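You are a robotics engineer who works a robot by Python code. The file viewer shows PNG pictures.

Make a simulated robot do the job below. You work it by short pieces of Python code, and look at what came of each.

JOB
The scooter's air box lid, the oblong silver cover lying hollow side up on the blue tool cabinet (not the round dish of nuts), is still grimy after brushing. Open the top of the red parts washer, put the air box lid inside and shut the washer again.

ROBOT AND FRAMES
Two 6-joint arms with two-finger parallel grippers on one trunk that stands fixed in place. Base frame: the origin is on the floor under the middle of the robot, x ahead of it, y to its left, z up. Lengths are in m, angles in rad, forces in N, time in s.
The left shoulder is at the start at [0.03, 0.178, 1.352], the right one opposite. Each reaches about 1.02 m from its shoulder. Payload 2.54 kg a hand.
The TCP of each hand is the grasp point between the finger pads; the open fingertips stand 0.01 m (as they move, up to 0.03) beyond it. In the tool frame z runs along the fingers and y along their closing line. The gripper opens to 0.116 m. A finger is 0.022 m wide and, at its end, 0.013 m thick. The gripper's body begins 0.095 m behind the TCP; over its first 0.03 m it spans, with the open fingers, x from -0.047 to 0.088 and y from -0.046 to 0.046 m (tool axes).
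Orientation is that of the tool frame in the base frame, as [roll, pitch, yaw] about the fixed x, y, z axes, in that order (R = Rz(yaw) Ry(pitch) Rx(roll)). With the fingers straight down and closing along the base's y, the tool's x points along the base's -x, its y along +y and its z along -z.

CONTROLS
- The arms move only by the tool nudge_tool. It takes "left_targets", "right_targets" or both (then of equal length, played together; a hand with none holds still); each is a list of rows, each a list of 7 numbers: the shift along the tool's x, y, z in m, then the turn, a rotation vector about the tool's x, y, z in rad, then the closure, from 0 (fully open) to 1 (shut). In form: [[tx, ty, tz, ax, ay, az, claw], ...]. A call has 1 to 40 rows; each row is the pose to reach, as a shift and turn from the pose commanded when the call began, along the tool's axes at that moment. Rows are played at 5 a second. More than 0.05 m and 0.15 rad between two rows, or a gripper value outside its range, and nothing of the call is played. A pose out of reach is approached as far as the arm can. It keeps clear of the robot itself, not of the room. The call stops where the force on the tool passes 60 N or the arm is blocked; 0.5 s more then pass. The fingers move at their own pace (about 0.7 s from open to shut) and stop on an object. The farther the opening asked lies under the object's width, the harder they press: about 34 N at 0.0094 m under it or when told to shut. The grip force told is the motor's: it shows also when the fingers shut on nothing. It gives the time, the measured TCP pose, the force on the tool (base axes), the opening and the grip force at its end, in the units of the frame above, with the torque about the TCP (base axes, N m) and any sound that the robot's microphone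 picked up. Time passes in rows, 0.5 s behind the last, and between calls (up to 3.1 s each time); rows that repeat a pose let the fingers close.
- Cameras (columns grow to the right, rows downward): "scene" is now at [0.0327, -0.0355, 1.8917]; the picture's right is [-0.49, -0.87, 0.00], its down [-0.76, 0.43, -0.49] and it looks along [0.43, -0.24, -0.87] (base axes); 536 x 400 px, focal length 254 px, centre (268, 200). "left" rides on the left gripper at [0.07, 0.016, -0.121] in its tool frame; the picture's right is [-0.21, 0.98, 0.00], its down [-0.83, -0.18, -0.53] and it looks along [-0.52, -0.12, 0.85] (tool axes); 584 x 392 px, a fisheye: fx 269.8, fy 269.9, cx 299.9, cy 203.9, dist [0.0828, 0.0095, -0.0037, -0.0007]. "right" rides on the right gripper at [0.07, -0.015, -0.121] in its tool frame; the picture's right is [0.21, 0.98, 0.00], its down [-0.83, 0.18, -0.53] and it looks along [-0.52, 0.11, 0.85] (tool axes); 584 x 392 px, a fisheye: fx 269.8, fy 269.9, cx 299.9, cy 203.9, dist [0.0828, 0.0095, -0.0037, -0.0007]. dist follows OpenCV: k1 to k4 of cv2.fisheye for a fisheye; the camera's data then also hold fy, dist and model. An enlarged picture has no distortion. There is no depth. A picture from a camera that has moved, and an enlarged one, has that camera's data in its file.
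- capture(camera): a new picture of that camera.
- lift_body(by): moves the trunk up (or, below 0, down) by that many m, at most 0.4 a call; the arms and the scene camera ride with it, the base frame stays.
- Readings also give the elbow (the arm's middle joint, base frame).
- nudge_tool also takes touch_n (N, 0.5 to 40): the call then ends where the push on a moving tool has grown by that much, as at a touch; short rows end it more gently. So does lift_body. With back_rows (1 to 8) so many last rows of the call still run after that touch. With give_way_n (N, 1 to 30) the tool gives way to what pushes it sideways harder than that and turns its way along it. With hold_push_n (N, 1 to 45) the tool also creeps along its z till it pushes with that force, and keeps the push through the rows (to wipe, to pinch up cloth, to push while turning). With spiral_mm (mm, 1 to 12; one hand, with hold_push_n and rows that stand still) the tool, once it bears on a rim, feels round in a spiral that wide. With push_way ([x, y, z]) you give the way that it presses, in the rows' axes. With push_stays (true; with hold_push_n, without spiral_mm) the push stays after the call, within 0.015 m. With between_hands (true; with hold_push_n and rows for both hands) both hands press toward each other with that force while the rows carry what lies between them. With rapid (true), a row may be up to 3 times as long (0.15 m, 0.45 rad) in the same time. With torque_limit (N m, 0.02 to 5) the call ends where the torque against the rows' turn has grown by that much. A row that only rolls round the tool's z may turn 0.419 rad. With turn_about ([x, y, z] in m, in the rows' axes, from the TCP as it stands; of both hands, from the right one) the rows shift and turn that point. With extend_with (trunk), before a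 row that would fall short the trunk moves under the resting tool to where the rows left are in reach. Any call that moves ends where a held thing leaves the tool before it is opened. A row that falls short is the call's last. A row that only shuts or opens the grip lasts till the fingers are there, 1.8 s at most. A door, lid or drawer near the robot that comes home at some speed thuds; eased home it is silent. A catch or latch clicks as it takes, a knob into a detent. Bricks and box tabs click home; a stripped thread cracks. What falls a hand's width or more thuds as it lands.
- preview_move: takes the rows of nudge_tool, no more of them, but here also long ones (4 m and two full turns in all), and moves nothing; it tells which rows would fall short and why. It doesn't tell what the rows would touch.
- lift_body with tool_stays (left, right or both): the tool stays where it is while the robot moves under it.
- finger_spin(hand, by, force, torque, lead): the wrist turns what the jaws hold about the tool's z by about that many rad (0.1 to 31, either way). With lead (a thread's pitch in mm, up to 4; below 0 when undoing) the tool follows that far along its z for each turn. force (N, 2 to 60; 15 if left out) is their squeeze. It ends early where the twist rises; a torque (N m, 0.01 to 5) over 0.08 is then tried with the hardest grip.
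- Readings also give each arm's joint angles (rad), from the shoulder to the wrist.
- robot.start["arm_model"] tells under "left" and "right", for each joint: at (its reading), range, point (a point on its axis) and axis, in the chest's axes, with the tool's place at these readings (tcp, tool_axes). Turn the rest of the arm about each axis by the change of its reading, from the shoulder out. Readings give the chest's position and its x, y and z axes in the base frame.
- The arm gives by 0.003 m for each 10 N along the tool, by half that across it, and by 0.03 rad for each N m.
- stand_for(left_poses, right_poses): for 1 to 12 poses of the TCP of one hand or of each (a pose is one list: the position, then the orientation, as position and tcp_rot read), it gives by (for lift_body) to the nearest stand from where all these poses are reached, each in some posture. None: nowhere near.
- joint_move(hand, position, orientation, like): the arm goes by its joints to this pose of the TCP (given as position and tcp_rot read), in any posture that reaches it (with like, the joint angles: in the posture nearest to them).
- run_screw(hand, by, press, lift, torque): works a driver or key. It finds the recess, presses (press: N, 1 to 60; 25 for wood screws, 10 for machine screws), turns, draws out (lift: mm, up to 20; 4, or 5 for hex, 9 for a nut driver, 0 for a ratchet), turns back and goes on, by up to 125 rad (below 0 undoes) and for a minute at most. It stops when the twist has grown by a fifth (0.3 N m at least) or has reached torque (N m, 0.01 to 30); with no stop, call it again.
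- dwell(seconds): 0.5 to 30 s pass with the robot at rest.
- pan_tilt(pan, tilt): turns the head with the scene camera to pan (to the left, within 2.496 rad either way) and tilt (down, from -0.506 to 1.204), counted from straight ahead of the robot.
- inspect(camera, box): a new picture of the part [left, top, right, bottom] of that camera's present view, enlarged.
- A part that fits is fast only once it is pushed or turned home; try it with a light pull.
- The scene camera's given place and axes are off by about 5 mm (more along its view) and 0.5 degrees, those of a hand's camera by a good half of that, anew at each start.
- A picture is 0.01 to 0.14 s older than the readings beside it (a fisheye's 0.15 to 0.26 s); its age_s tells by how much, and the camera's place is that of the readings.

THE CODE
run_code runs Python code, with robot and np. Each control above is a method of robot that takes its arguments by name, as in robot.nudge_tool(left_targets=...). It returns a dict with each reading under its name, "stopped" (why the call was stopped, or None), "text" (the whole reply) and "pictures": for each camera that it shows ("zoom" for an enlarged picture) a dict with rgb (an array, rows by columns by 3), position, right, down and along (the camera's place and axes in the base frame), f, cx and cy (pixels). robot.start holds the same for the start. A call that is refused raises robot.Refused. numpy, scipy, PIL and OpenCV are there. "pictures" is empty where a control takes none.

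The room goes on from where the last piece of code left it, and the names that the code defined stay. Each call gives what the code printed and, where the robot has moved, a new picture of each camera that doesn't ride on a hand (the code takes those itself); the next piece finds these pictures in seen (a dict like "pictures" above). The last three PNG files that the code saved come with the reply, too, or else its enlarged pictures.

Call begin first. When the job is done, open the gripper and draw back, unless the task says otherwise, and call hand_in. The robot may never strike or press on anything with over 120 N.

Request:
begin()

```text
The code runs in /workdir/runs/start0.
time: 0.0
left_position: [0.4935, -0.0545, 1.4181]
left_tcp_rot: [3.141, -0.001, 3.141]
left_ft_force: [-0.2, 0.4, -0.7]
left_torque: [-0.02, 0.0, 0.01]
left_gripper_width: 0.1161
left_grip_force: 0.0
left_joint angles: [-0.464, 0.258, 0.0, 1.662, 0.0, 1.569, 0.464]
left_elbow: [0.1084, 0.1396, 1.6922]
right_position: [0.2983, -0.4236, 1.3947]
right_tcp_rot: [3.14, -0.001, -3.141]
right_ft_force: [-0.3, 0.5, -0.1]
right_torque: [0.01, 0.0, 0.01]
right_gripper_width: 0.1157
right_grip_force: 0.1
right_joint angles: [0.745, -0.175, 0.0, 1.749, 0.0, 1.571, -0.744]
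right_elbow: [-0.0123, -0.1385, 1.6995]
trunk travel left (down, up): [-0.4, 0.14]
chest position: [0.0025, -0.0009, 1.3507]
chest axes: [[1.0, -0.0002, -0.0019], [0.0002, 1.0, 0.001], [0.0019, -0.0011, 1.0]]
head pan, tilt: [-0.517, 1.054]
at 0 s; pictures: scene
```

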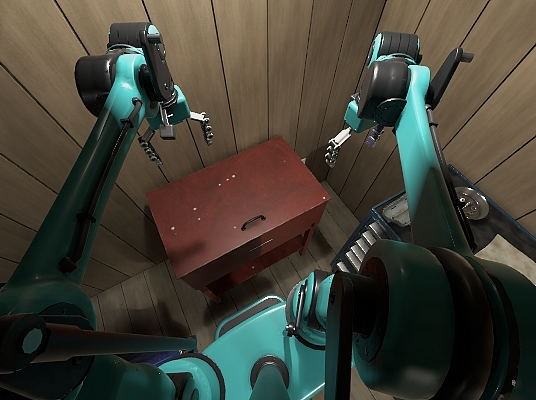

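```python
import numpy as np, cv2
from PIL import Image
print(robot.start.keys())
print(robot.start['arm_model'])
def save(p,name,scale=1):
    im=Image.fromarray(np.asarray(p['rgb']).astype(np.uint8))
    if scale!=1: im=im.resize((int(im.width*scale),int(im.height*scale)),Image.LANCZOS)
    im.save(name)
r=robot.inspect(camera='scene',box=[130,120,350,310]); z0=r['pictures']['zoom']; save(z0,'a.png')
print({k:v for k,v in z0.items() if k!='rgb'}, z0['rgb'].shape)
r=robot.capture(camera='left'); l0=r['pictures']['left']; save(l0,'b.png',1.5)
print({k:v for k,v in l0.items() if k!='rgb'})
r=robot.capture(camera='right'); r0=r['pictures']['right']; save(r0,'c.png',1.5)
print(r['text'])
```

```text
dict_keys(['stopped', 'text', 'time', 'left_position', 'left_tcp_rot', 'left_ft_force', 'left_torque', 'left_gripper_width', 'left_grip_force', 'left_joint angles', 'left_elbow', 'right_position', 'right_tcp_rot', 'right_ft_force', 'right_torque', 'right_gripper_width', 'right_grip_force', 'right_joint angles', 'right_elbow', 'trunk travel left (down, up)', 'chest position', 'chest axes', 'head pan, tilt', 'pictures', 'arm_model'])
{'left': {'at': [-0.46478, 0.25866, 0.0, 1.6612, -0.00087, 1.56888, 0.46496], 'range': [[-2.25147, 2.25147], [-0.90757, 1.46608], [0.0, 0.0], [0.48869, 2.9147], [-2.86234, 2.86234], [-2.00713, 2.00713], [-3.00197, 3.00197]], 'point': [[0.0277, 0.1794, -0.1626], [0.0274, 0.1796, 0.0012], [0.0514, 0.1675, 0.1038], [0.1076, 0.1394, 0.3432], [0.3982, -0.0064, 0.3145], [0.4876, -0.0512, 0.3147], [0.4879, -0.0513, 0.2497]], 'axis': [[-0.0019, 0.001, 1.0], [0.0, 0.0, 0.0], [0.0, 0.0, 0.0], [0.0, 0.0, 0.0], [-0.8939, 0.4483, -0.0022], [0.4483, 0.8939, 0.0008], [-0.004, 0.0012, 1.0]], 'slides': [False, False, False, False, False, False, False], 'tcp': [0.4886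, -0.0515, 0.0697], 'tool_axes': [[-1.0, -0.0001, -0.004], [-0.0001, 1.0, -0.0012], [0.004, -0.0012, -1.0]]}, 'right': {'at': [0.74456, -0.17471, 0.0, 1.74952, 0.00052, 1.56992, -0.74438], 'range': [[-2.25147, 2.25147], [-0.90757, 1.46608], [0.0, 0.0], [0.48869, 2.9147], [-2.86234, 2.86234], [-2.00713, 2.00713], [-3.00197, 3.00197]], 'point': [[0.0277, -0.1769, -0.1622], [0.0274, -0.1767, 0.0016], [0.0136, -0.1641, 0.106], [-0.0185, -0.1347, 0.3496], [0.2178, -0.3524, 0.2923], [0.2914, -0.4202, 0.2925], [0.2916, -0.4203, 0.2275]], 'axis': [[0.0019, -0.001, -1.0], [0.0, 0.0, 0.0], [0.0, 0.0, 0.0], [0.0, 0.0, 0.0], [0.7354, -0.6777, 0.0021], [0.6777, 0.7354, 0.001], [0.0029, -0.0012, -1.0]], 'slides': [False, False, False, False, False, False, False], 'tcp': [0.2921, -0.4205, 0.0475], 'tool_axes': [[-1.0, 0.0003, -0.0029], [0.0002, 1.0, -0.0012], [0.0029, -0.0012, -1.0]]}}
{'position': array([ 0.0327, -0.0355,  1.8917]), 'right': array([-0.4937, -0.8696,  0.    ]), 'down': array([-0.7574,  0.43  , -0.4914]), 'along': array([ 0.4274, -0.2427, -0.8709]), 'f': 535.1, 'cx': 326.9, 'cy': 168.4, 'age_s': 0.041} (400, 536, 3)
{'position': array([ 0.4229, -0.0392,  1.5376]), 'right': array([0.2145, 0.9768, 0.0014]), 'down': array([ 0.8255, -0.182 ,  0.5343]), 'along': array([ 0.5221, -0.1134, -0.8454]), 'f': 269.8, 'cx': 299.9, 'cy': 203.9, 'fy': 269.9, 'dist': array([ 0.0828,  0.0095, -0.0037, -0.0007]), 'model': 'fisheye', 'age_s': 0.202}
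taken
at 0 s; pictures: a.png, b.png, c.png
```

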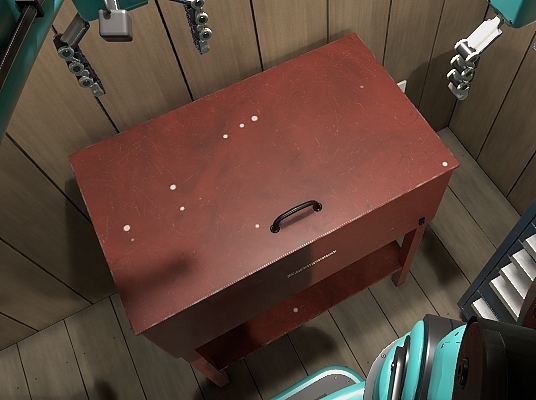

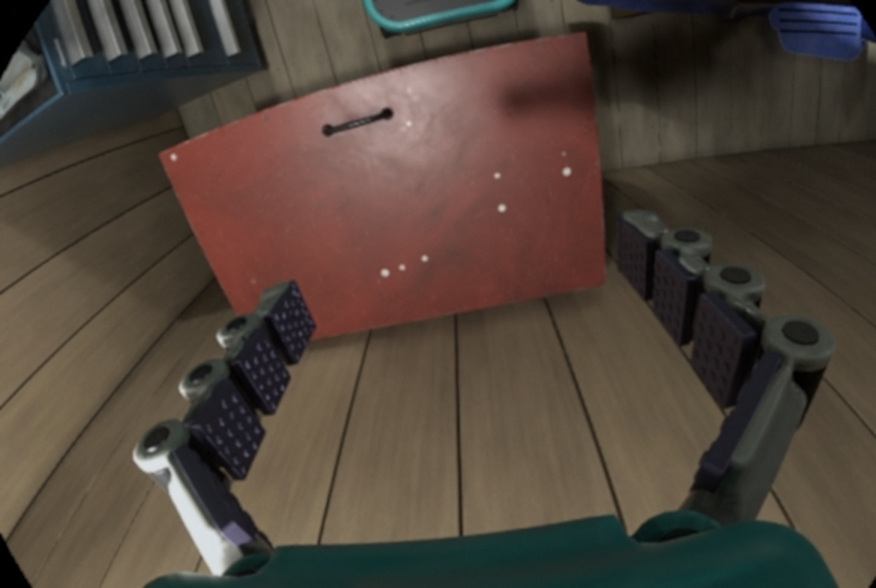

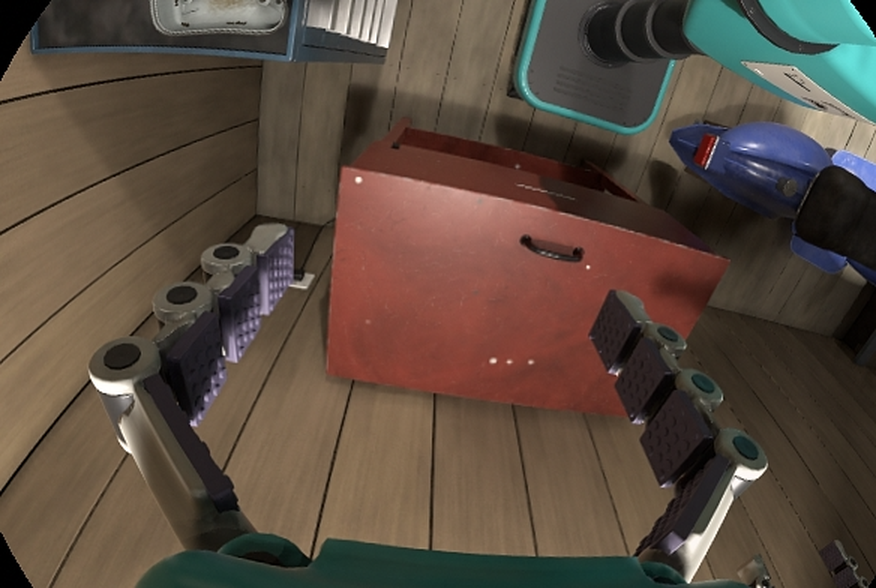

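```python
from scipy.spatial.transform import Rotation as Rot
def ray(p,u,v):
    if p.get('model')=='fisheye':
        K=np.array([[p['f'],0,p['cx']],[0,p['fy'],p['cy']],[0,0,1.]])
        xd=np.array([(u-p['cx'])/p['f'],(v-p['cy'])/p['fy']]); td=np.linalg.norm(xd); k=p['dist']; t=td
        for i in range(30):
            fv=t*(1+k[0]*t**2+k[1]*t**4+k[2]*t**6+k[3]*t**8)-td
            t-=fv/(1+3*k[0]*t**2+5*k[1]*t**4+7*k[2]*t**6+9*k[3]*t**8)
        d=np.array([*(xd/max(td,1e-9)*np.sin(t)),np.cos(t)])
    else:
        d=np.array([(u-p['cx'])/p['f'],(v-p['cy'])/p['f'],1.])
    w=d[0]*np.array(p['right'])+d[1]*np.array(p['down'])+d[2]*np.array(p['along'])
    return np.array(p['position']),w/np.linalg.norm(w)
def proj(p,X):
    d=np.array(X)-p['position']; c=np.array([d@p['right'],d@p['down'],d@p['along']])
    if p.get('model')=='fisheye':
        rr=np.hypot(c[0],c[1]); t=np.arctan2(rr,c[2]); k=p['dist']
        td=t*(1+k[0]*t**2+k[1]*t**4+k[2]*t**6+k[3]*t**8)
        return np.array([p['cx']+p['f']*td*c[0]/rr,p['cy']+p['fy']*td*c[1]/rr])
    return np.array([p['cx']+p['f']*c[0]/c[2],p['cy']+p['f']*c[1]/c[2]])
def tri(*obs):
    A=np.zeros((3,3));b=np.zeros(3);rs=[]
    for p,u,v in obs:
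        o,d=ray(p,u,v);M=np.eye(3)-np.outer(d,d);A+=M;b+=M@o;rs.append((o,d))
    X=np.linalg.solve(A,b)
    return X.round(4),[round(float(np.linalg.norm(np.cross(X-o,d))),4) for o,d in rs]
def onz(p,u,v,z):
    o,d=ray(p,u,v);return (o+d*(z-o[2])/d[2]).round(4)
s=1/1.5
print('FR',tri((z0,459,165),(l0,160*s,152*s),(r0,342*s,167*s)))
print('FL',tri((z0,135,334),(l0,586*s,33*s),(r0,728*s,259*s)))
print('BL',tri((z0,69,155),(l0,606*s,285*s)))
print('BR',tri((z0,355,32),(r0,328*s,374*s)))
print('hR',tri((z0,317,207),(l0,328*s,130*s),(r0,526*s,240*s)))
print('hL',tri((z0,275,228),(l0,388*s,113*s),(r0,578*s,252*s)))
print('spot',tri((z0,254,118),(l0,385*s,272*s),(r0,493*s,361*s)))
print('spot',tri((z0,445,164),(l0,174*s,157*s),(r0,359*s,180*s)))
r=robot.pan_tilt(pan=-1.5,tilt=0.95); print(r['text'])
r=robot.capture(camera='scene'); s1=r['pictures']['scene']; save(s1,'a.png',2)
```

```text
FR (array([ 0.4012, -0.5797,  0.8626]), [0.0014, 0.0026, 0.0025])
FL (array([0.4013, 0.1723, 0.8663]), [0.0056, 0.0074, 0.0032])
BL (array([0.8118, 0.1569, 0.9241]), [0.0079, 0.0079])
BR (array([ 0.8306, -0.5696,  0.8913]), [0.0002, 0.0002])
hR (array([ 0.4633, -0.2522,  0.87  ]), [0.0037, 0.0029, 0.0009])
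hL (array([ 0.4634, -0.152 ,  0.8701]), [0.0054, 0.0051, 0.0004])
spot (array([ 0.7367, -0.2355,  0.8681]), [0.0047, 0.0039, 0.0013])
spot (array([ 0.4178, -0.5501,  0.8673]), [0.0034, 0.0015, 0.0021])
time: 1.7
left_position: [0.4935, -0.0545, 1.4178]
left_tcp_rot: [3.141, -0.001, 3.141]
left_ft_force: [-0.3, 0.6, -0.2]
left_torque: [0.03, 0.03, -0.01]
left_gripper_width: 0.1161
left_grip_force: 0.1
left_joint angles: [-0.464, 0.26, 0.0, 1.662, -0.002, 1.571, 0.464]
left_elbow: [0.1108, 0.1376, 1.6965]
right_position: [0.298, -0.424, 1.395]
right_tcp_rot: [3.14, -0.001, -3.141]
right_ft_force: [-1.9, -0.6, -0.3]
right_torque: [-0.03, 0.02, -0.02]
right_gripper_width: 0.1157
right_grip_force: 0.0
right_joint angles: [0.745, -0.175, 0.0, 1.749, 0.0, 1.571, -0.745]
right_elbow: [-0.0147, -0.1366, 1.6997]
trunk travel left (down, up): [-0.4, 0.14]
chest position: [0.0025, -0.001, 1.3507]
chest axes: [[1.0, 0.0, -0.0019], [0.0, 1.0, 0.0011], [0.0019, -0.0011, 1.0]]
head pan, tilt: [-1.499, 0.949]
at 2 s; pictures: scene, a.png
```

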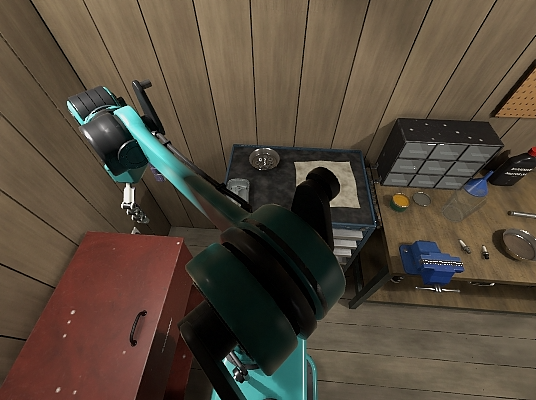

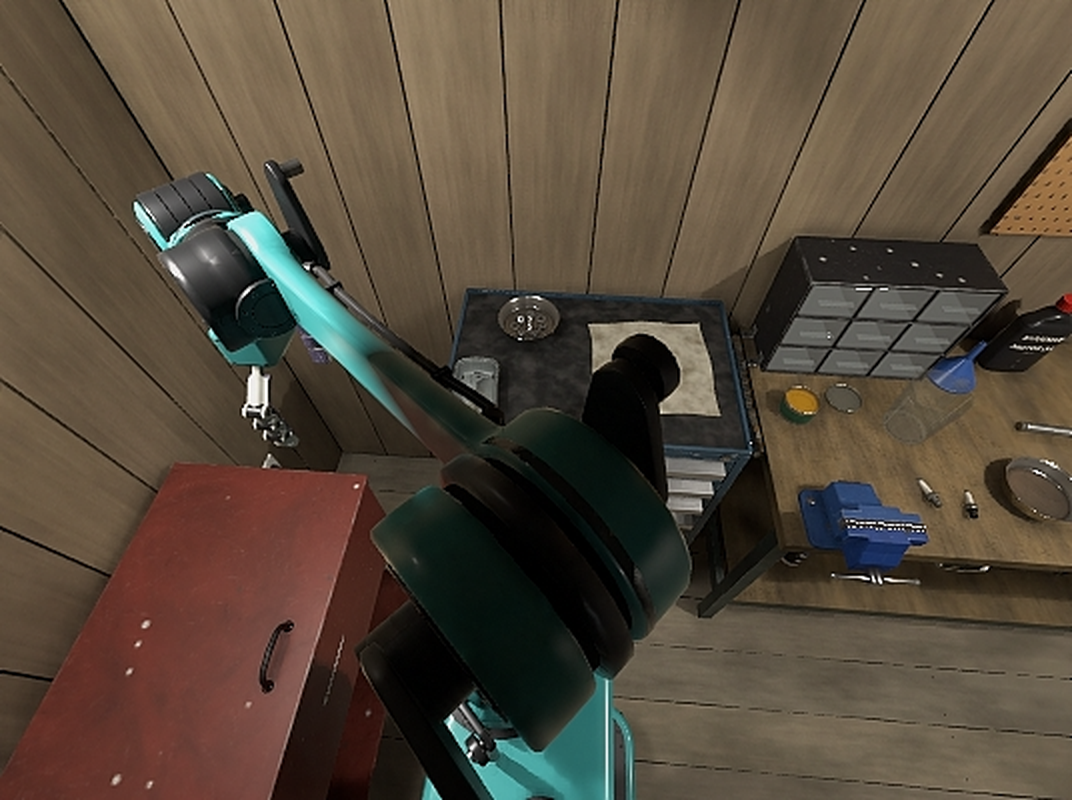

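```python
print('cab BL',tri((s1,467/2,289/2),(r0,32*s,53*s)))
s0=robot.start['pictures']['scene']
print('cab FL',tri((s0,372,209),(r0,293*s,60*s),(l0,65*s,94*s)))
r=robot.inspect(camera='scene',box=[210,130,330,220]); z1=r['pictures']['zoom']; save(z1,'a.png',1.5)
r=robot.inspect(camera='right',box=[40,0,280,100]); z2=r['pictures']['zoom']; save(z2,'b.png',1.5)
for (u,v) in [(0,0)]:
    pass
print('BL',onz(z0,69,155,0.866),onz(l0,606*s,285*s,.866))
print('BR',onz(z0,355,32,0.866),onz(r0,328*s,374*s,.866),onz(s1,174/2,463/2,.866))
print('FR',onz(s1,367/2,474/2,.866))
print('floor corner',tri((s1,343/2,453/2),(r0,258*s,215*s)))
```

```text
cab BL (array([ 0.2431, -1.1171,  0.9512]), [0.0066, 0.0066])
cab FL (array([ 0.2426, -0.646 ,  0.9581]), [0.0025, 0.002, 0.0007])
BL [0.8502 0.1624 0.866 ] [0.8565 0.1823 0.866 ]
BR [ 0.8505 -0.583   0.866 ] [ 0.8552 -0.5749  0.866 ] [ 0.8448 -0.5752  0.866 ]
FR [ 0.3966 -0.5799  0.866 ]
floor corner (array([ 0.9403, -1.1573, -0.1236]), [0.0066, 0.0066])
at 2 s; pictures: a.png, b.png
```

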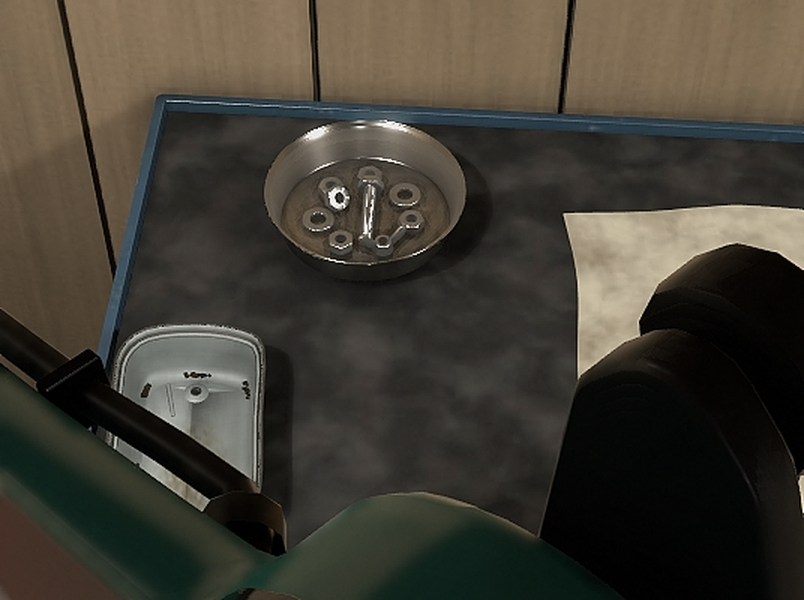

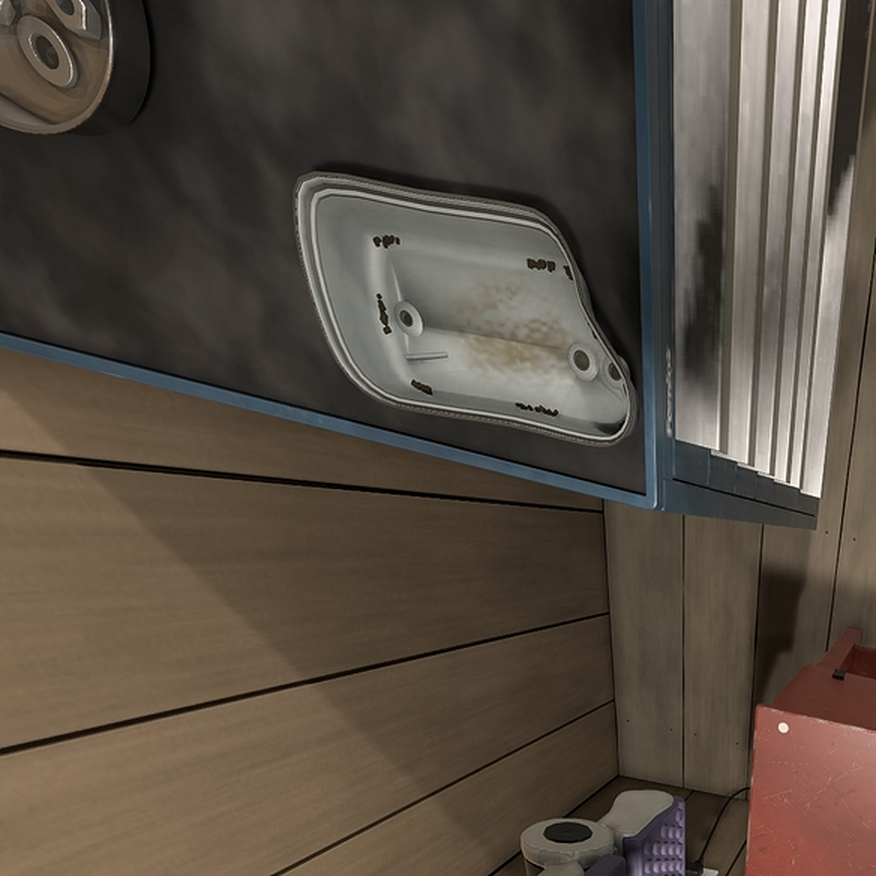

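```python
S={}
def upd(r):
    for k,v in r.items():
        if k not in('pictures','text'): S[k]=v
    return r
upd(robot.dwell(seconds=0.5))
def pose(h):
    return np.array(S[h+'_position'],float),Rot.from_euler('xyz',S[h+'_tcp_rot']).as_matrix()
def brief(h=None):
    for hh in ([h] if h else ['left','right']):
        print(hh,'p',S[hh+'_position'],'rot',S[hh+'_tcp_rot'],'F',S[hh+'_ft_force'],'T',S[hh+'_torque'],'w',S[hh+'_gripper_width'],'gf',S[hh+'_grip_force'],'q',S[hh+'_joint angles'],'elb',S[hh+'_elbow'])
    print('t',S['time'],'stopped',S.get('stopped'),'chest',S['chest position'])
claw={'left':0.0,'right':0.0}
def rel(h,P,R,c):
    p0,R0=pose(h)
    return [*(R0.T@(np.array(P)-p0)),*Rot.from_matrix(R0.T@R).as_rotvec(),c]
def line(h,P,R=None,c=None,step=0.03,astep=0.1,start=None):
    p0,R0=pose(h) if start is None else start
    if R is None:R=R0
    if c is None:c=claw[h]
    P=np.array(P,float); rv=Rot.from_matrix(R0.T@R).as_rotvec()
    n=int(max(1,np.ceil(np.linalg.norm(P-p0)/step),np.ceil(np.linalg.norm(rv)/astep)))
    return [[float(x) for x in rel(h,p0+(P-p0)*i/n,R0@Rot.from_rotvec(rv*i/n).as_matrix(),c)] for i in range(1,n+1)]
def go(h,P,R=None,c=None,step=0.03,astep=0.1,quiet=False,**kw):
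    rows=line(h,P,R,c,step,astep)
    assert len(rows)<=40,len(rows)
    if c is not None: claw[h]=c
    r=upd(robot.nudge_tool(**{h+'_targets':rows},**kw))
    if not quiet: brief(h)
    extra=[l for l in r['text'].split('\n') if not any(l.startswith(x) for x in('left_','right_','time','trunk','chest','head'))]
    if extra: print('EXTRA',extra)
    return r
def Rdown(yaw=0.0):
    return Rot.from_euler('z',yaw).as_matrix()@np.diag([-1.,1,-1])
def cap(c):
    return robot.capture(camera=c)['pictures'][c]
def zoom(c,box):
    return robot.inspect(camera=c,box=box)['pictures']['zoom']
print(onz(z2,300/1.5,180/1.5,0.99),onz(z2,625/1.5,440/1.5,0.99), z2['rgb'].shape)
print(robot.preview_move(right_targets=line('right',[0.2,-0.72,1.25],Rdown(0),step=0.1))['text'])
print(robot.preview_move(right_targets=line('right',[0.18,-0.76,0.98],Rdown(0),step=0.1))['text'])
```

```text
[ 0.1241 -0.8371  0.99  ] [ 0.2076 -0.655   0.99  ] (584, 584, 3)
every row is in reach
every row is in reach
at 2 s; pictures: scene
```

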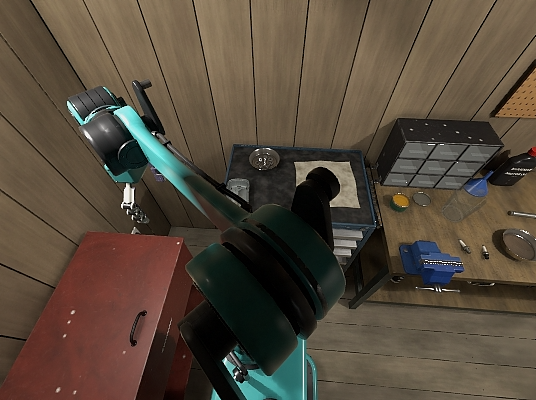

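```python
go('right',[0.17,-0.72,1.2],Rdown(0))
r1=cap('right'); save(r1,'a.png',1.5)
go('left',[0.40,-0.17,1.15],Rdown(0))
l1=cap('left'); save(l1,'b.png',1.5)
```

```text
right p [0.1664, -0.7196, 1.202] rot [3.14, -0.001, -3.141] F [0.1, -0.1, 0.0] T [0.01, -0.01, -0.03] w 0.1157 gf 0.0 q [1.325, 0.583, 0.0, 2.22, 0.0, 1.571, -1.323] elb [0.0784, -0.3699, 1.6473]
t 6.2 stopped None chest [0.0014, -0.0036, 1.3504]
EXTRA ["right joints allow a turn about the tool's z of: [4.189, -1.571]"]
left p [0.4003, -0.1692, 1.1497] rot [3.141, -0.001, 3.141] F [0.2, 0.5, -0.2] T [0.02, -0.05, -0.01] w 0.1161 gf 0.1 q [-0.752, 0.581, 0.0, 2.447, 0.0, 1.569, 0.752] elb [0.1736, 0.0451, 1.6484]
t 9.7 stopped None chest [0.0019, -0.0037, 1.3509]
EXTRA ["left joints allow a turn about the tool's z of: [3.665, -2.094]"]
at 10 s; pictures: scene, a.png, b.png
```

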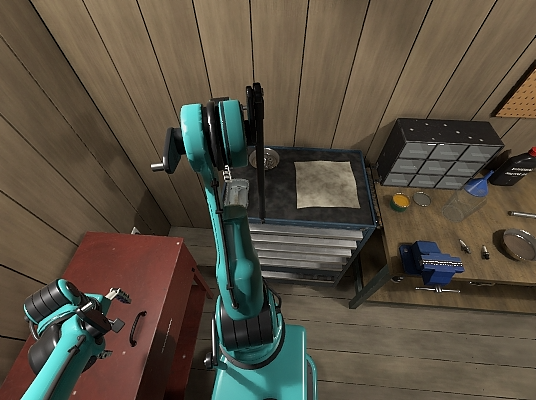

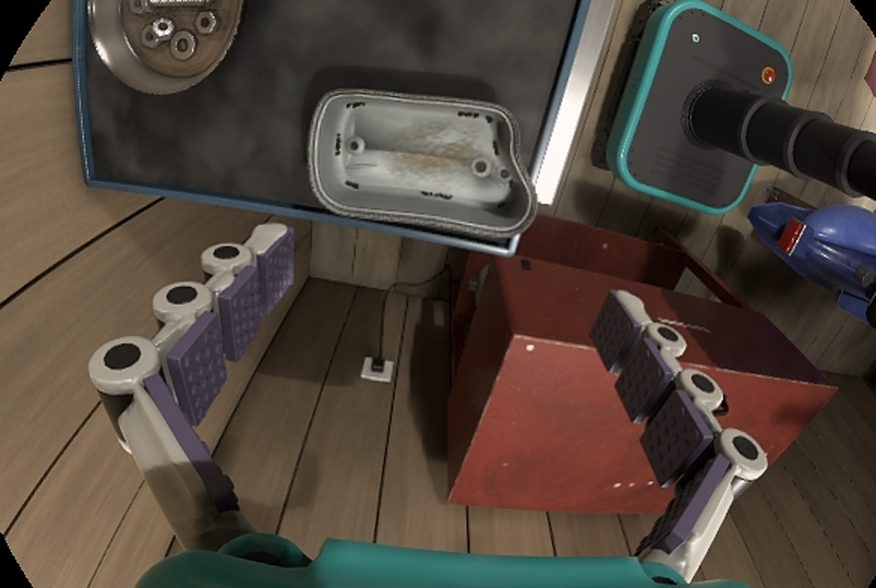

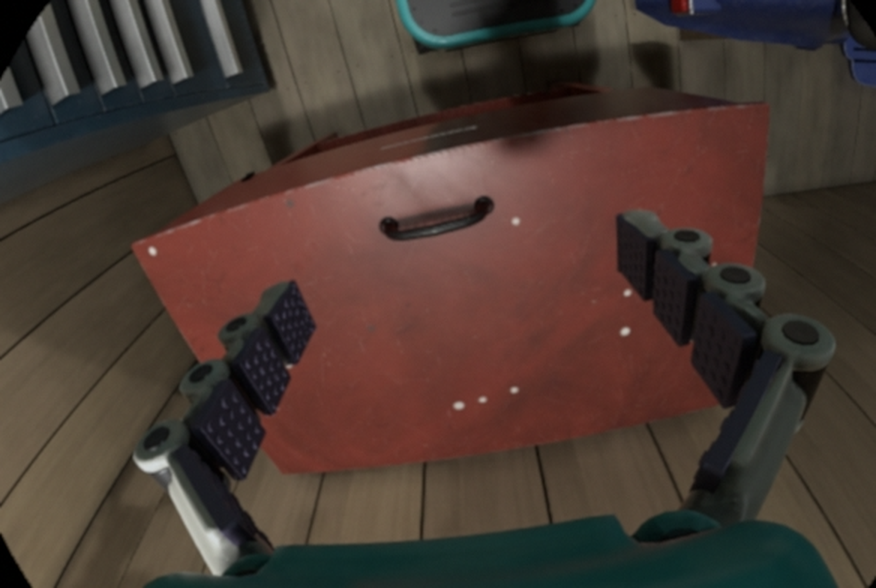

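```python
zl1=zoom('left',[240,105,345,185]); save(zl1,'a.png',1.5)
zr1=zoom('right',[195,40,370,175]); save(zr1,'b.png',1.5)
zr2=zoom('right',[230,150,430,360]); save(zr2,'c.png',1.5)
print(zl1['rgb'].shape)
```

```text
(584, 584, 3)
at 10 s; pictures: a.png, b.png, c.png
```

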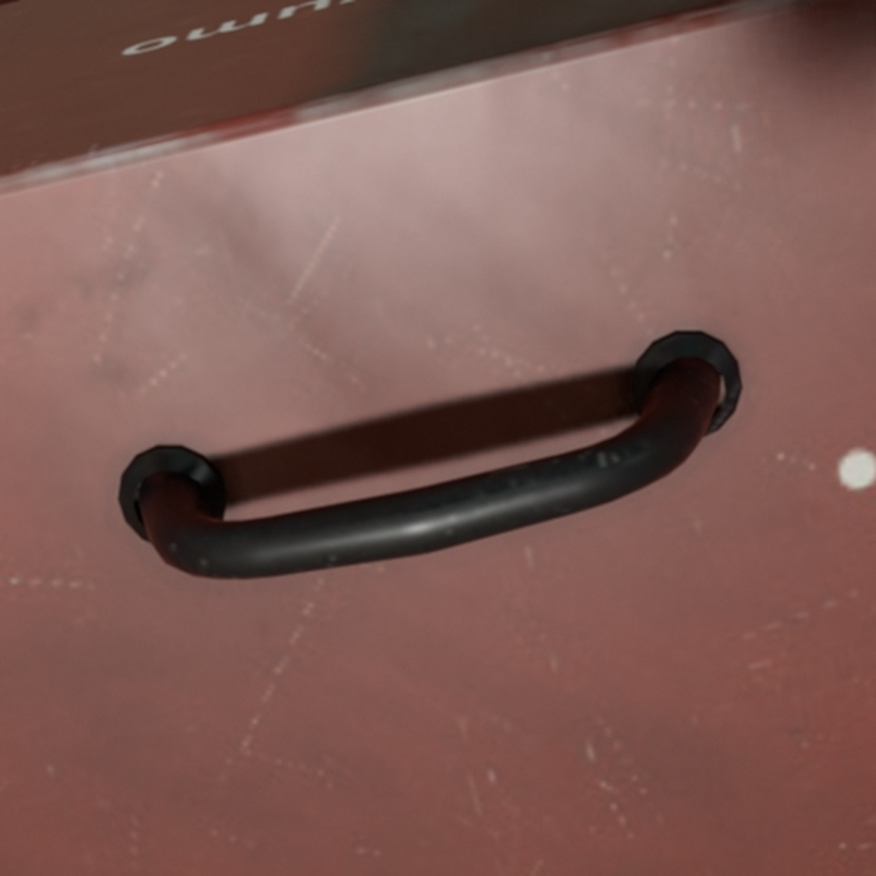

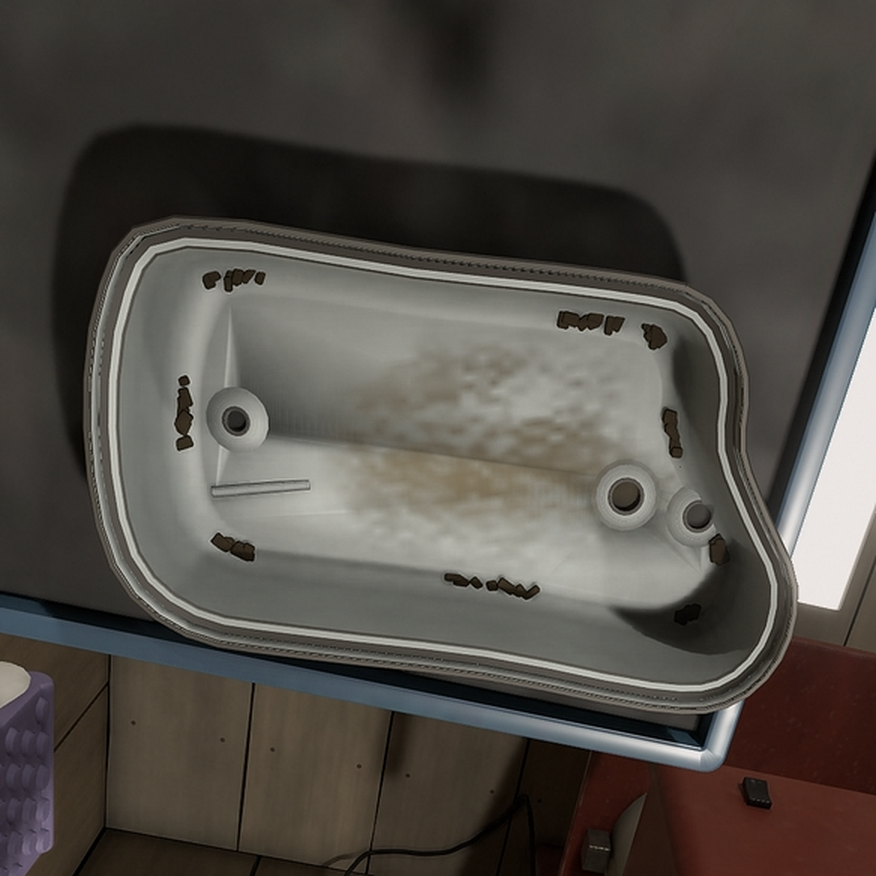

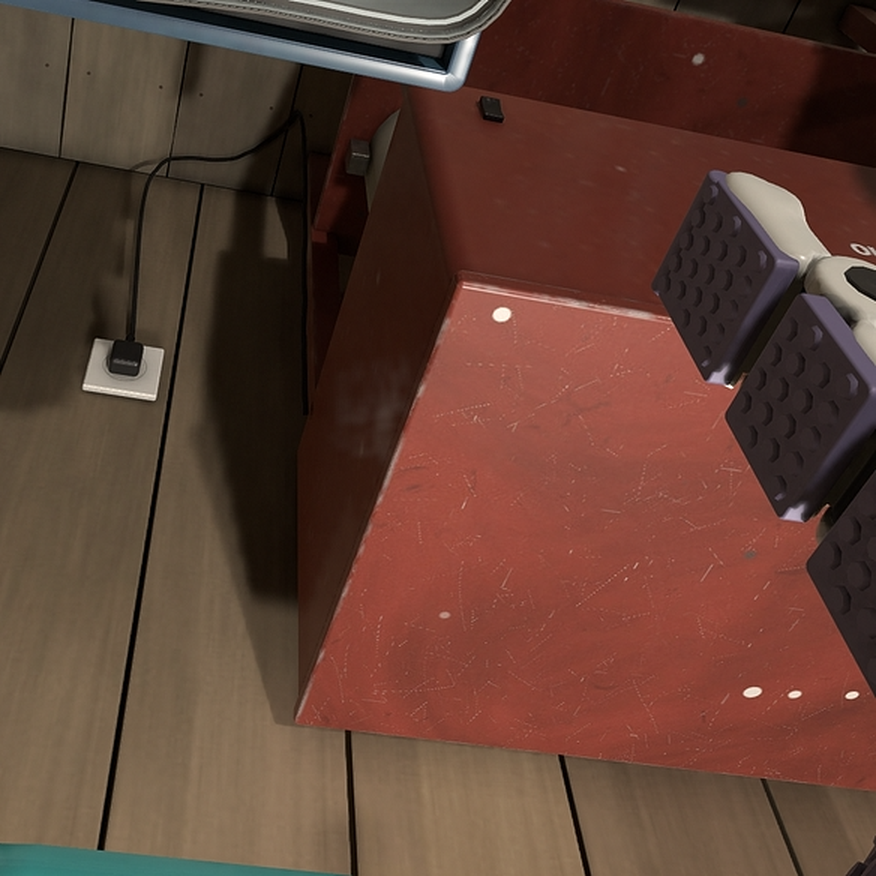

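```python
print('wall',onz(zr2,5/1.5,148/1.5,0),onz(zr2,300/1.5,198/1.5,0))
def Rh(alpha,beta=0.0):
    # alpha: pitch below horizontal; beta: lean toward -y
    y=np.array([np.sin(alpha),0,np.cos(alpha)])
    z=np.array([np.cos(alpha)*np.cos(beta),-np.sin(beta),-np.sin(alpha)*np.cos(beta)])
    return np.column_stack([np.cross(y,z),y,z])
print(Rh(np.pi/2).round(2))
rows=line('left',[0.42,-0.17,1.03],Rh(np.radians(70),np.radians(10)))
print(robot.preview_move(left_targets=rows)['text'])
go('left',[0.42,-0.17,1.03],Rh(np.radians(70),np.radians(10)))
l2=cap('left'); save(l2,'a.png',1.5)
c=proj(l2,[0.463,-0.202,0.885]); print(c)
zl2=zoom('left',[int(c[0]-70),int(c[1]-70),int(c[0]+70),int(c[1]+70)]); save(zl2,'b.png',1.5)
robot.pan_tilt(pan=-0.45,tilt=1.0)
```

```text
wall [ 0.8944 -1.0226  0.    ] [ 0.886  -0.5647  0.    ]
[[ 0.  1.  0.]
 [ 1.  0. -0.]
 [-0.  0. -1.]]
left hand would fall short: row 17 (row 17: joint 3 at its end (1 is at the shoulder); short by 0.008 m and 0.105 rad; the last pose is in reach with the trunk moved by -0.05 m; with extend_with the robot looks for a place from which the rows are in reach)
left p [0.4194, -0.1717, 1.0403] rot [2.812, 0.169, 1.607] F [0.1, 0.6, -0.5] T [0.01, 0.0, 0.02] w 0.1161 gf 0.0 q [-0.791, 0.838, 0.0, 2.916, -0.138, 1.225, -0.691] elb [0.2136, -0.007, 1.5881]
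t 13.5 stopped None chest [0.0021, -0.0037, 1.3509]
EXTRA ['left hand out of reach, approached as far as the arm can: row 17 (row 17: joint 3 at its end (1 is at the shoulder); short by 0.009 m and 0.105 rad)', "left joints allow a turn about the tool's z of: [2.269, -3.665]"]
[293.02215001 125.77147207]
at 15 s; pictures: scene, a.png, b.png
```

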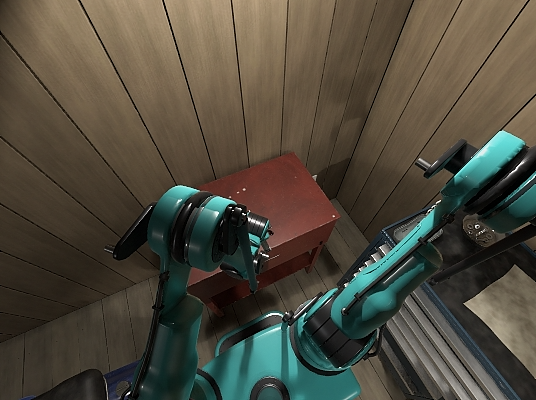

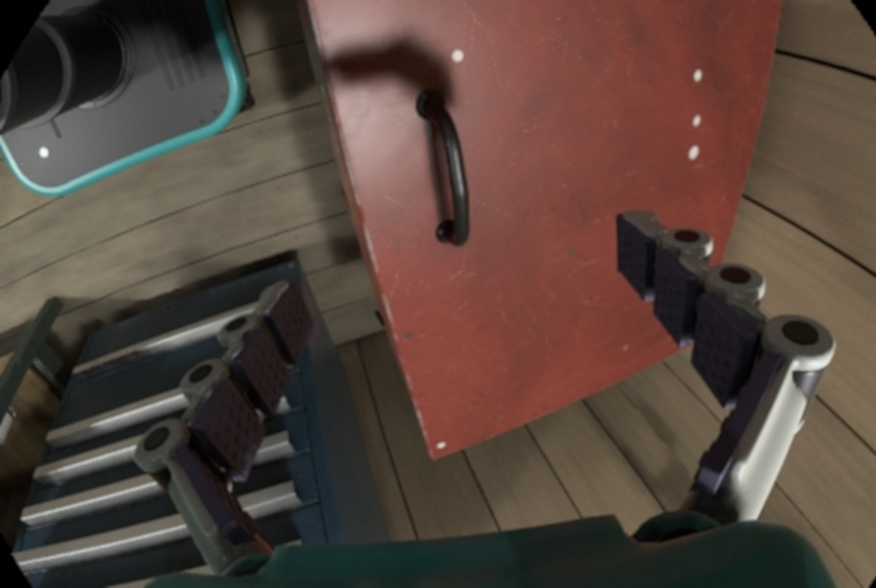

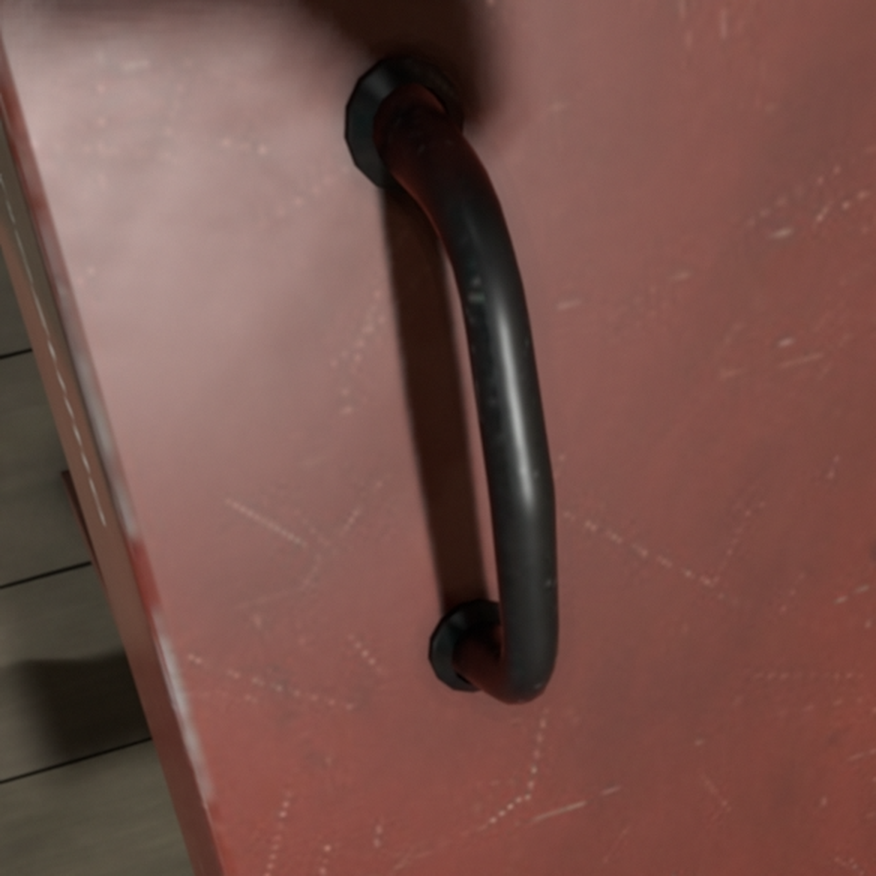

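```python
print('footL',tri((zl1,688*s,383*s),(zl2,404*s,122*s)))
print('footR',tri((zl1,172*s,495*s),(zl2,470*s,646*s)))
print('chip on bar',tri((zl1,603*s,459*s),(zl2,476*s,292*s)))
print('chip2 on bar',tri((zl1,330*s,559*s),(zl2,551*s,583*s)))
print('spot',tri((l1,515.5*s,221*s),(l2,457.5*s,56*s),(l0,408*s,123*s)))
print('spot FR',tri((l1,152*s,251*s),(l2,441*s,445*s),(l0,174*s,157*s),(zr2,502*s,315*s)))
print('spot back',tri((l1,458.5*s,405.5*s),(l2,693*s,152.5*s),(l0,385*s,272*s),(zr2,752*s,692*s)))
def onx(p,u,v,x):
    o,d=ray(p,u,v);return (o+d*(x-o[0])/d[0]).round(4)
for x in (0.458,0.461,0.464):
    print(x,onx(zl1,420*s,520*s,x),onx(zl2,517*s,440*s,x))
print('width',onx(zl2,485*s,445*s,0.461),np.linalg.norm(onz(zl2,485*s,445*s,0.895)-onz(zl2,547*s,437*s,0.895)))
print('BR',onz(l1,282*s,473*s,.866),onz(zr2,295*s,722*s,.866),tri((l1,282*s,473*s),(zr2,295*s,722*s),(r0,328*s,374*s)))
print('front edge',onz(zl1,440*s,95*s,.866),onz(zl2,140*s,540*s,.866))
H=np.array([0.852,0,0.862])
def arcpose(th,P0,R0,H=H):
    Ry=Rot.from_euler('y',th).as_matrix()
    return H+Ry@(np.array(P0)-H),Ry@R0
def P6(P,R): return [*map(float,P),*map(float,Rot.from_matrix(R).as_euler('xyz'))]
for al,be in [(35,0),(35,20),(45,20),(35,30)]:
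    for thm in (55,60,65,70):
        ps=[P6(*arcpose(np.radians(t),[0.455,-0.2,0.902],Rh(np.radians(al),np.radians(be)))) for t in np.linspace(0,thm,6)]
        print(al,be,thm,robot.stand_for(left_poses=ps)['text'][:150], '| end only:',robot.stand_for(left_poses=ps[-1:])['text'][:100])
```

```text
footL (array([ 0.4671, -0.145 ,  0.8675]), [0.0033, 0.0033])
footR (array([ 0.4656, -0.247 ,  0.8694]), [0.0022, 0.0022])
chip on bar (array([ 0.4638, -0.1625,  0.9068]), [0.003, 0.003])
chip2 on bar (array([ 0.4689, -0.2128,  0.9135]), [0.0029, 0.0029])
spot (array([ 0.4855, -0.1165,  0.8813]), [0.0035, 0.0041, 0.0021])
spot FR (array([ 0.4179, -0.545 ,  0.8717]), [0.0014, 0.0005, 0.0004, 0.0014])
spot back (array([ 0.7385, -0.2306,  0.8699]), [0.0019, 0.0035, 0.0022, 0.0023])
0.458 [ 0.458  -0.1939  0.9244] [ 0.458  -0.1719  0.945 ]
0.461 [ 0.461  -0.1949  0.9165] [ 0.461  -0.1758  0.9362]
0.464 [ 0.464  -0.1958  0.9085] [ 0.464  -0.1798  0.9273]
width [ 0.461  -0.1825  0.92  ] 0.01202081528017133
BR [ 0.8581 -0.5762  0.866 ] [ 0.8578 -0.5739  0.866 ] (array([ 0.8549, -0.5745,  0.8675]), [0.0008, 0.0002, 0.0009])
front edge [ 0.403  -0.1788  0.866 ] [ 0.4071 -0.2065  0.866 ]
35 0 55 by: None | end only: by: 0.1
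35 0 60 by: None | end only: by: None
35 0 65 by: None | end only: by: None
35 0 70 by: None | end only: by: None
35 20 55 by: None | end only: by: 0.0
35 20 60 by: None | end only: by: 0.1
35 20 65 by: None | end only: by: None
35 20 70 by: None | end only: by: None
45 20 55 by: None | end only: by: 0.0
45 20 60 by: None | end only: by: None
45 20 65 by: None | end only: by: None
45 20 70 by: None | end only: by: None
35 30 55 by: None | end only: by: 0.0
35 30 60 by: None | end only: by: 0.0
35 30 65 by: None | end only: by: None
35 30 70 by: None | end only: by: None
at 15 s; pictures: scene
```

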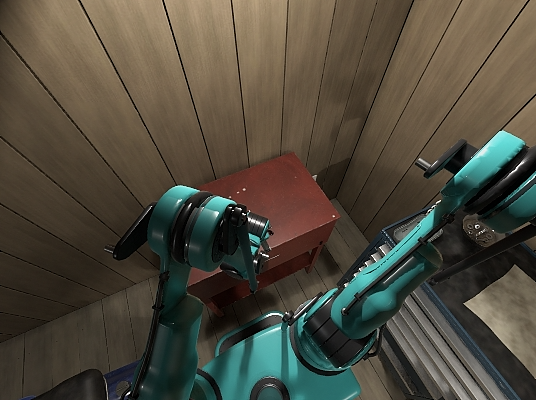

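```python
l2b=cap('left'); print(l2b['position'],l2['position'],zl2['position'],l2b['along'],l2['along'],zl2['position'])
go('left',[0.42,-0.17,1.07],Rh(np.radians(70),np.radians(10)))
r=upd(robot.lift_body(by=-0.31,tool_stays='both')); print(r['text'])
```

```text
[ 0.3904 -0.0821  1.1455] [ 0.39   -0.0818  1.145 ] [ 0.39   -0.0818  1.145 ] [ 0.1884 -0.6489 -0.7371] [ 0.1879 -0.6493 -0.7369] [ 0.39   -0.0818  1.145 ]
left p [0.4208, -0.1698, 1.068] rot [2.79, 0.163, 1.512] F [-0.1, 0.1, 0.6] T [0.01, 0.02, 0.02] w 0.1161 gf 0.0 q [-0.778, 0.747, 0.0, 2.862, -0.119, 1.201, -0.799] elb [0.1983, 0.0049, 1.6098]
t 16.0 stopped None chest [0.002, -0.0035, 1.3508]
EXTRA ["left joints allow a turn about the tool's z of: [2.094, -3.665]"]
time: 21.1
left_position: [0.421, -0.1697, 1.0696]
left_tcp_rot: [2.79, 0.163, 1.512]
left_ft_force: [0.5, 0.0, 0.6]
left_torque: [0.02, 0.0, 0.01]
left_gripper_width: 0.1161
left_grip_force: 0.1
left_joint angles: [-0.778, 0.058, 0.0, 1.878, -0.12, 1.201, -0.799]
left_elbow: [0.0466, 0.1638, 1.3992]
right_position: [0.1677, -0.7189, 1.2016]
right_tcp_rot: [3.14, -0.001, -3.141]
right_ft_force: [-1.0, 0.2, 0.3]
right_torque: [0.02, -0.01, -0.01]
right_gripper_width: 0.1157
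right_grip_force: 0.0
right_joint angles: [1.323, 0.405, 0.0, 1.319, 0.0, 1.571, -1.323]
right_elbow: [0.0656, -0.3127, 1.3667]
trunk travel left (down, up): [-0.09, 0.45]
chest position: [0.0021, -0.0022, 1.0414]
chest axes: [[1.0, 0.0, -0.0014], [0.0, 1.0, 0.0022], [0.0014, -0.0022, 1.0]]
head pan, tilt: [-0.45, 1.0]
at 21 s; pictures: scene
```

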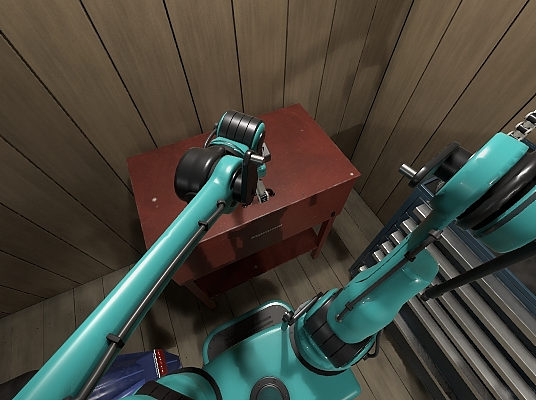

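```python
l3=cap('left'); c=proj(l3,[0.465,-0.198,0.885]); zl3=zoom('left',[int(c[0]-60),int(c[1]-60),int(c[0]+60),int(c[1]+60)]); save(zl3,'a.png',1.5)
Rg=Rh(np.radians(38),np.radians(22))
B=np.array([0.467,-0.197,0.905])
Ppre=B-0.10*Rg[:,2]+0.005*Rg[:,1]
rows=line('left',Ppre,Rg)
pv=robot.preview_move(left_targets=rows)['text']; print(pv)
if 'every row' in pv:
    go('left',Ppre,Rg,c=0.7)
    upd(robot.dwell(seconds=0.5)); brief('left')
    l4=cap('left'); save(l4,'b.png',1.5)
    c=proj(l4,[0.465,-0.198,0.885]); zl4=zoom('left',[int(c[0]-80),int(c[1]-70),int(c[0]+80),int(c[1]+90)]); save(zl4,'c.png',1.5)
```

```text
every row is in reach
left p [0.396, -0.1595, 0.965] rot [2.193, 0.234, 1.265] F [0.1, 0.5, 0.8] T [-0.01, -0.03, 0.0] w 0.0349 gf 0.1 q [-0.922, 0.148, 0.0, 2.649, -0.564, 0.735, -0.578] elb [0.0621, 0.1371, 1.3944]
t 22.9 stopped None chest [0.0019, -0.002, 1.0414]
EXTRA ["left joints allow a turn about the tool's z of: [2.443, -3.491]"]
left p [0.3967, -0.1596, 0.9639] rot [2.199, 0.234, 1.266] F [0.1, -0.7, -0.2] T [-0.01, -0.02, 0.0] w 0.0349 gf 0.1 q [-0.922, 0.15, 0.0, 2.648, -0.562, 0.738, -0.578] elb [0.0627, 0.137, 1.394]
t 23.4 stopped None chest [0.0019, -0.0021, 1.0414]
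at 23 s; pictures: scene, a.png, b.png, c.png
```

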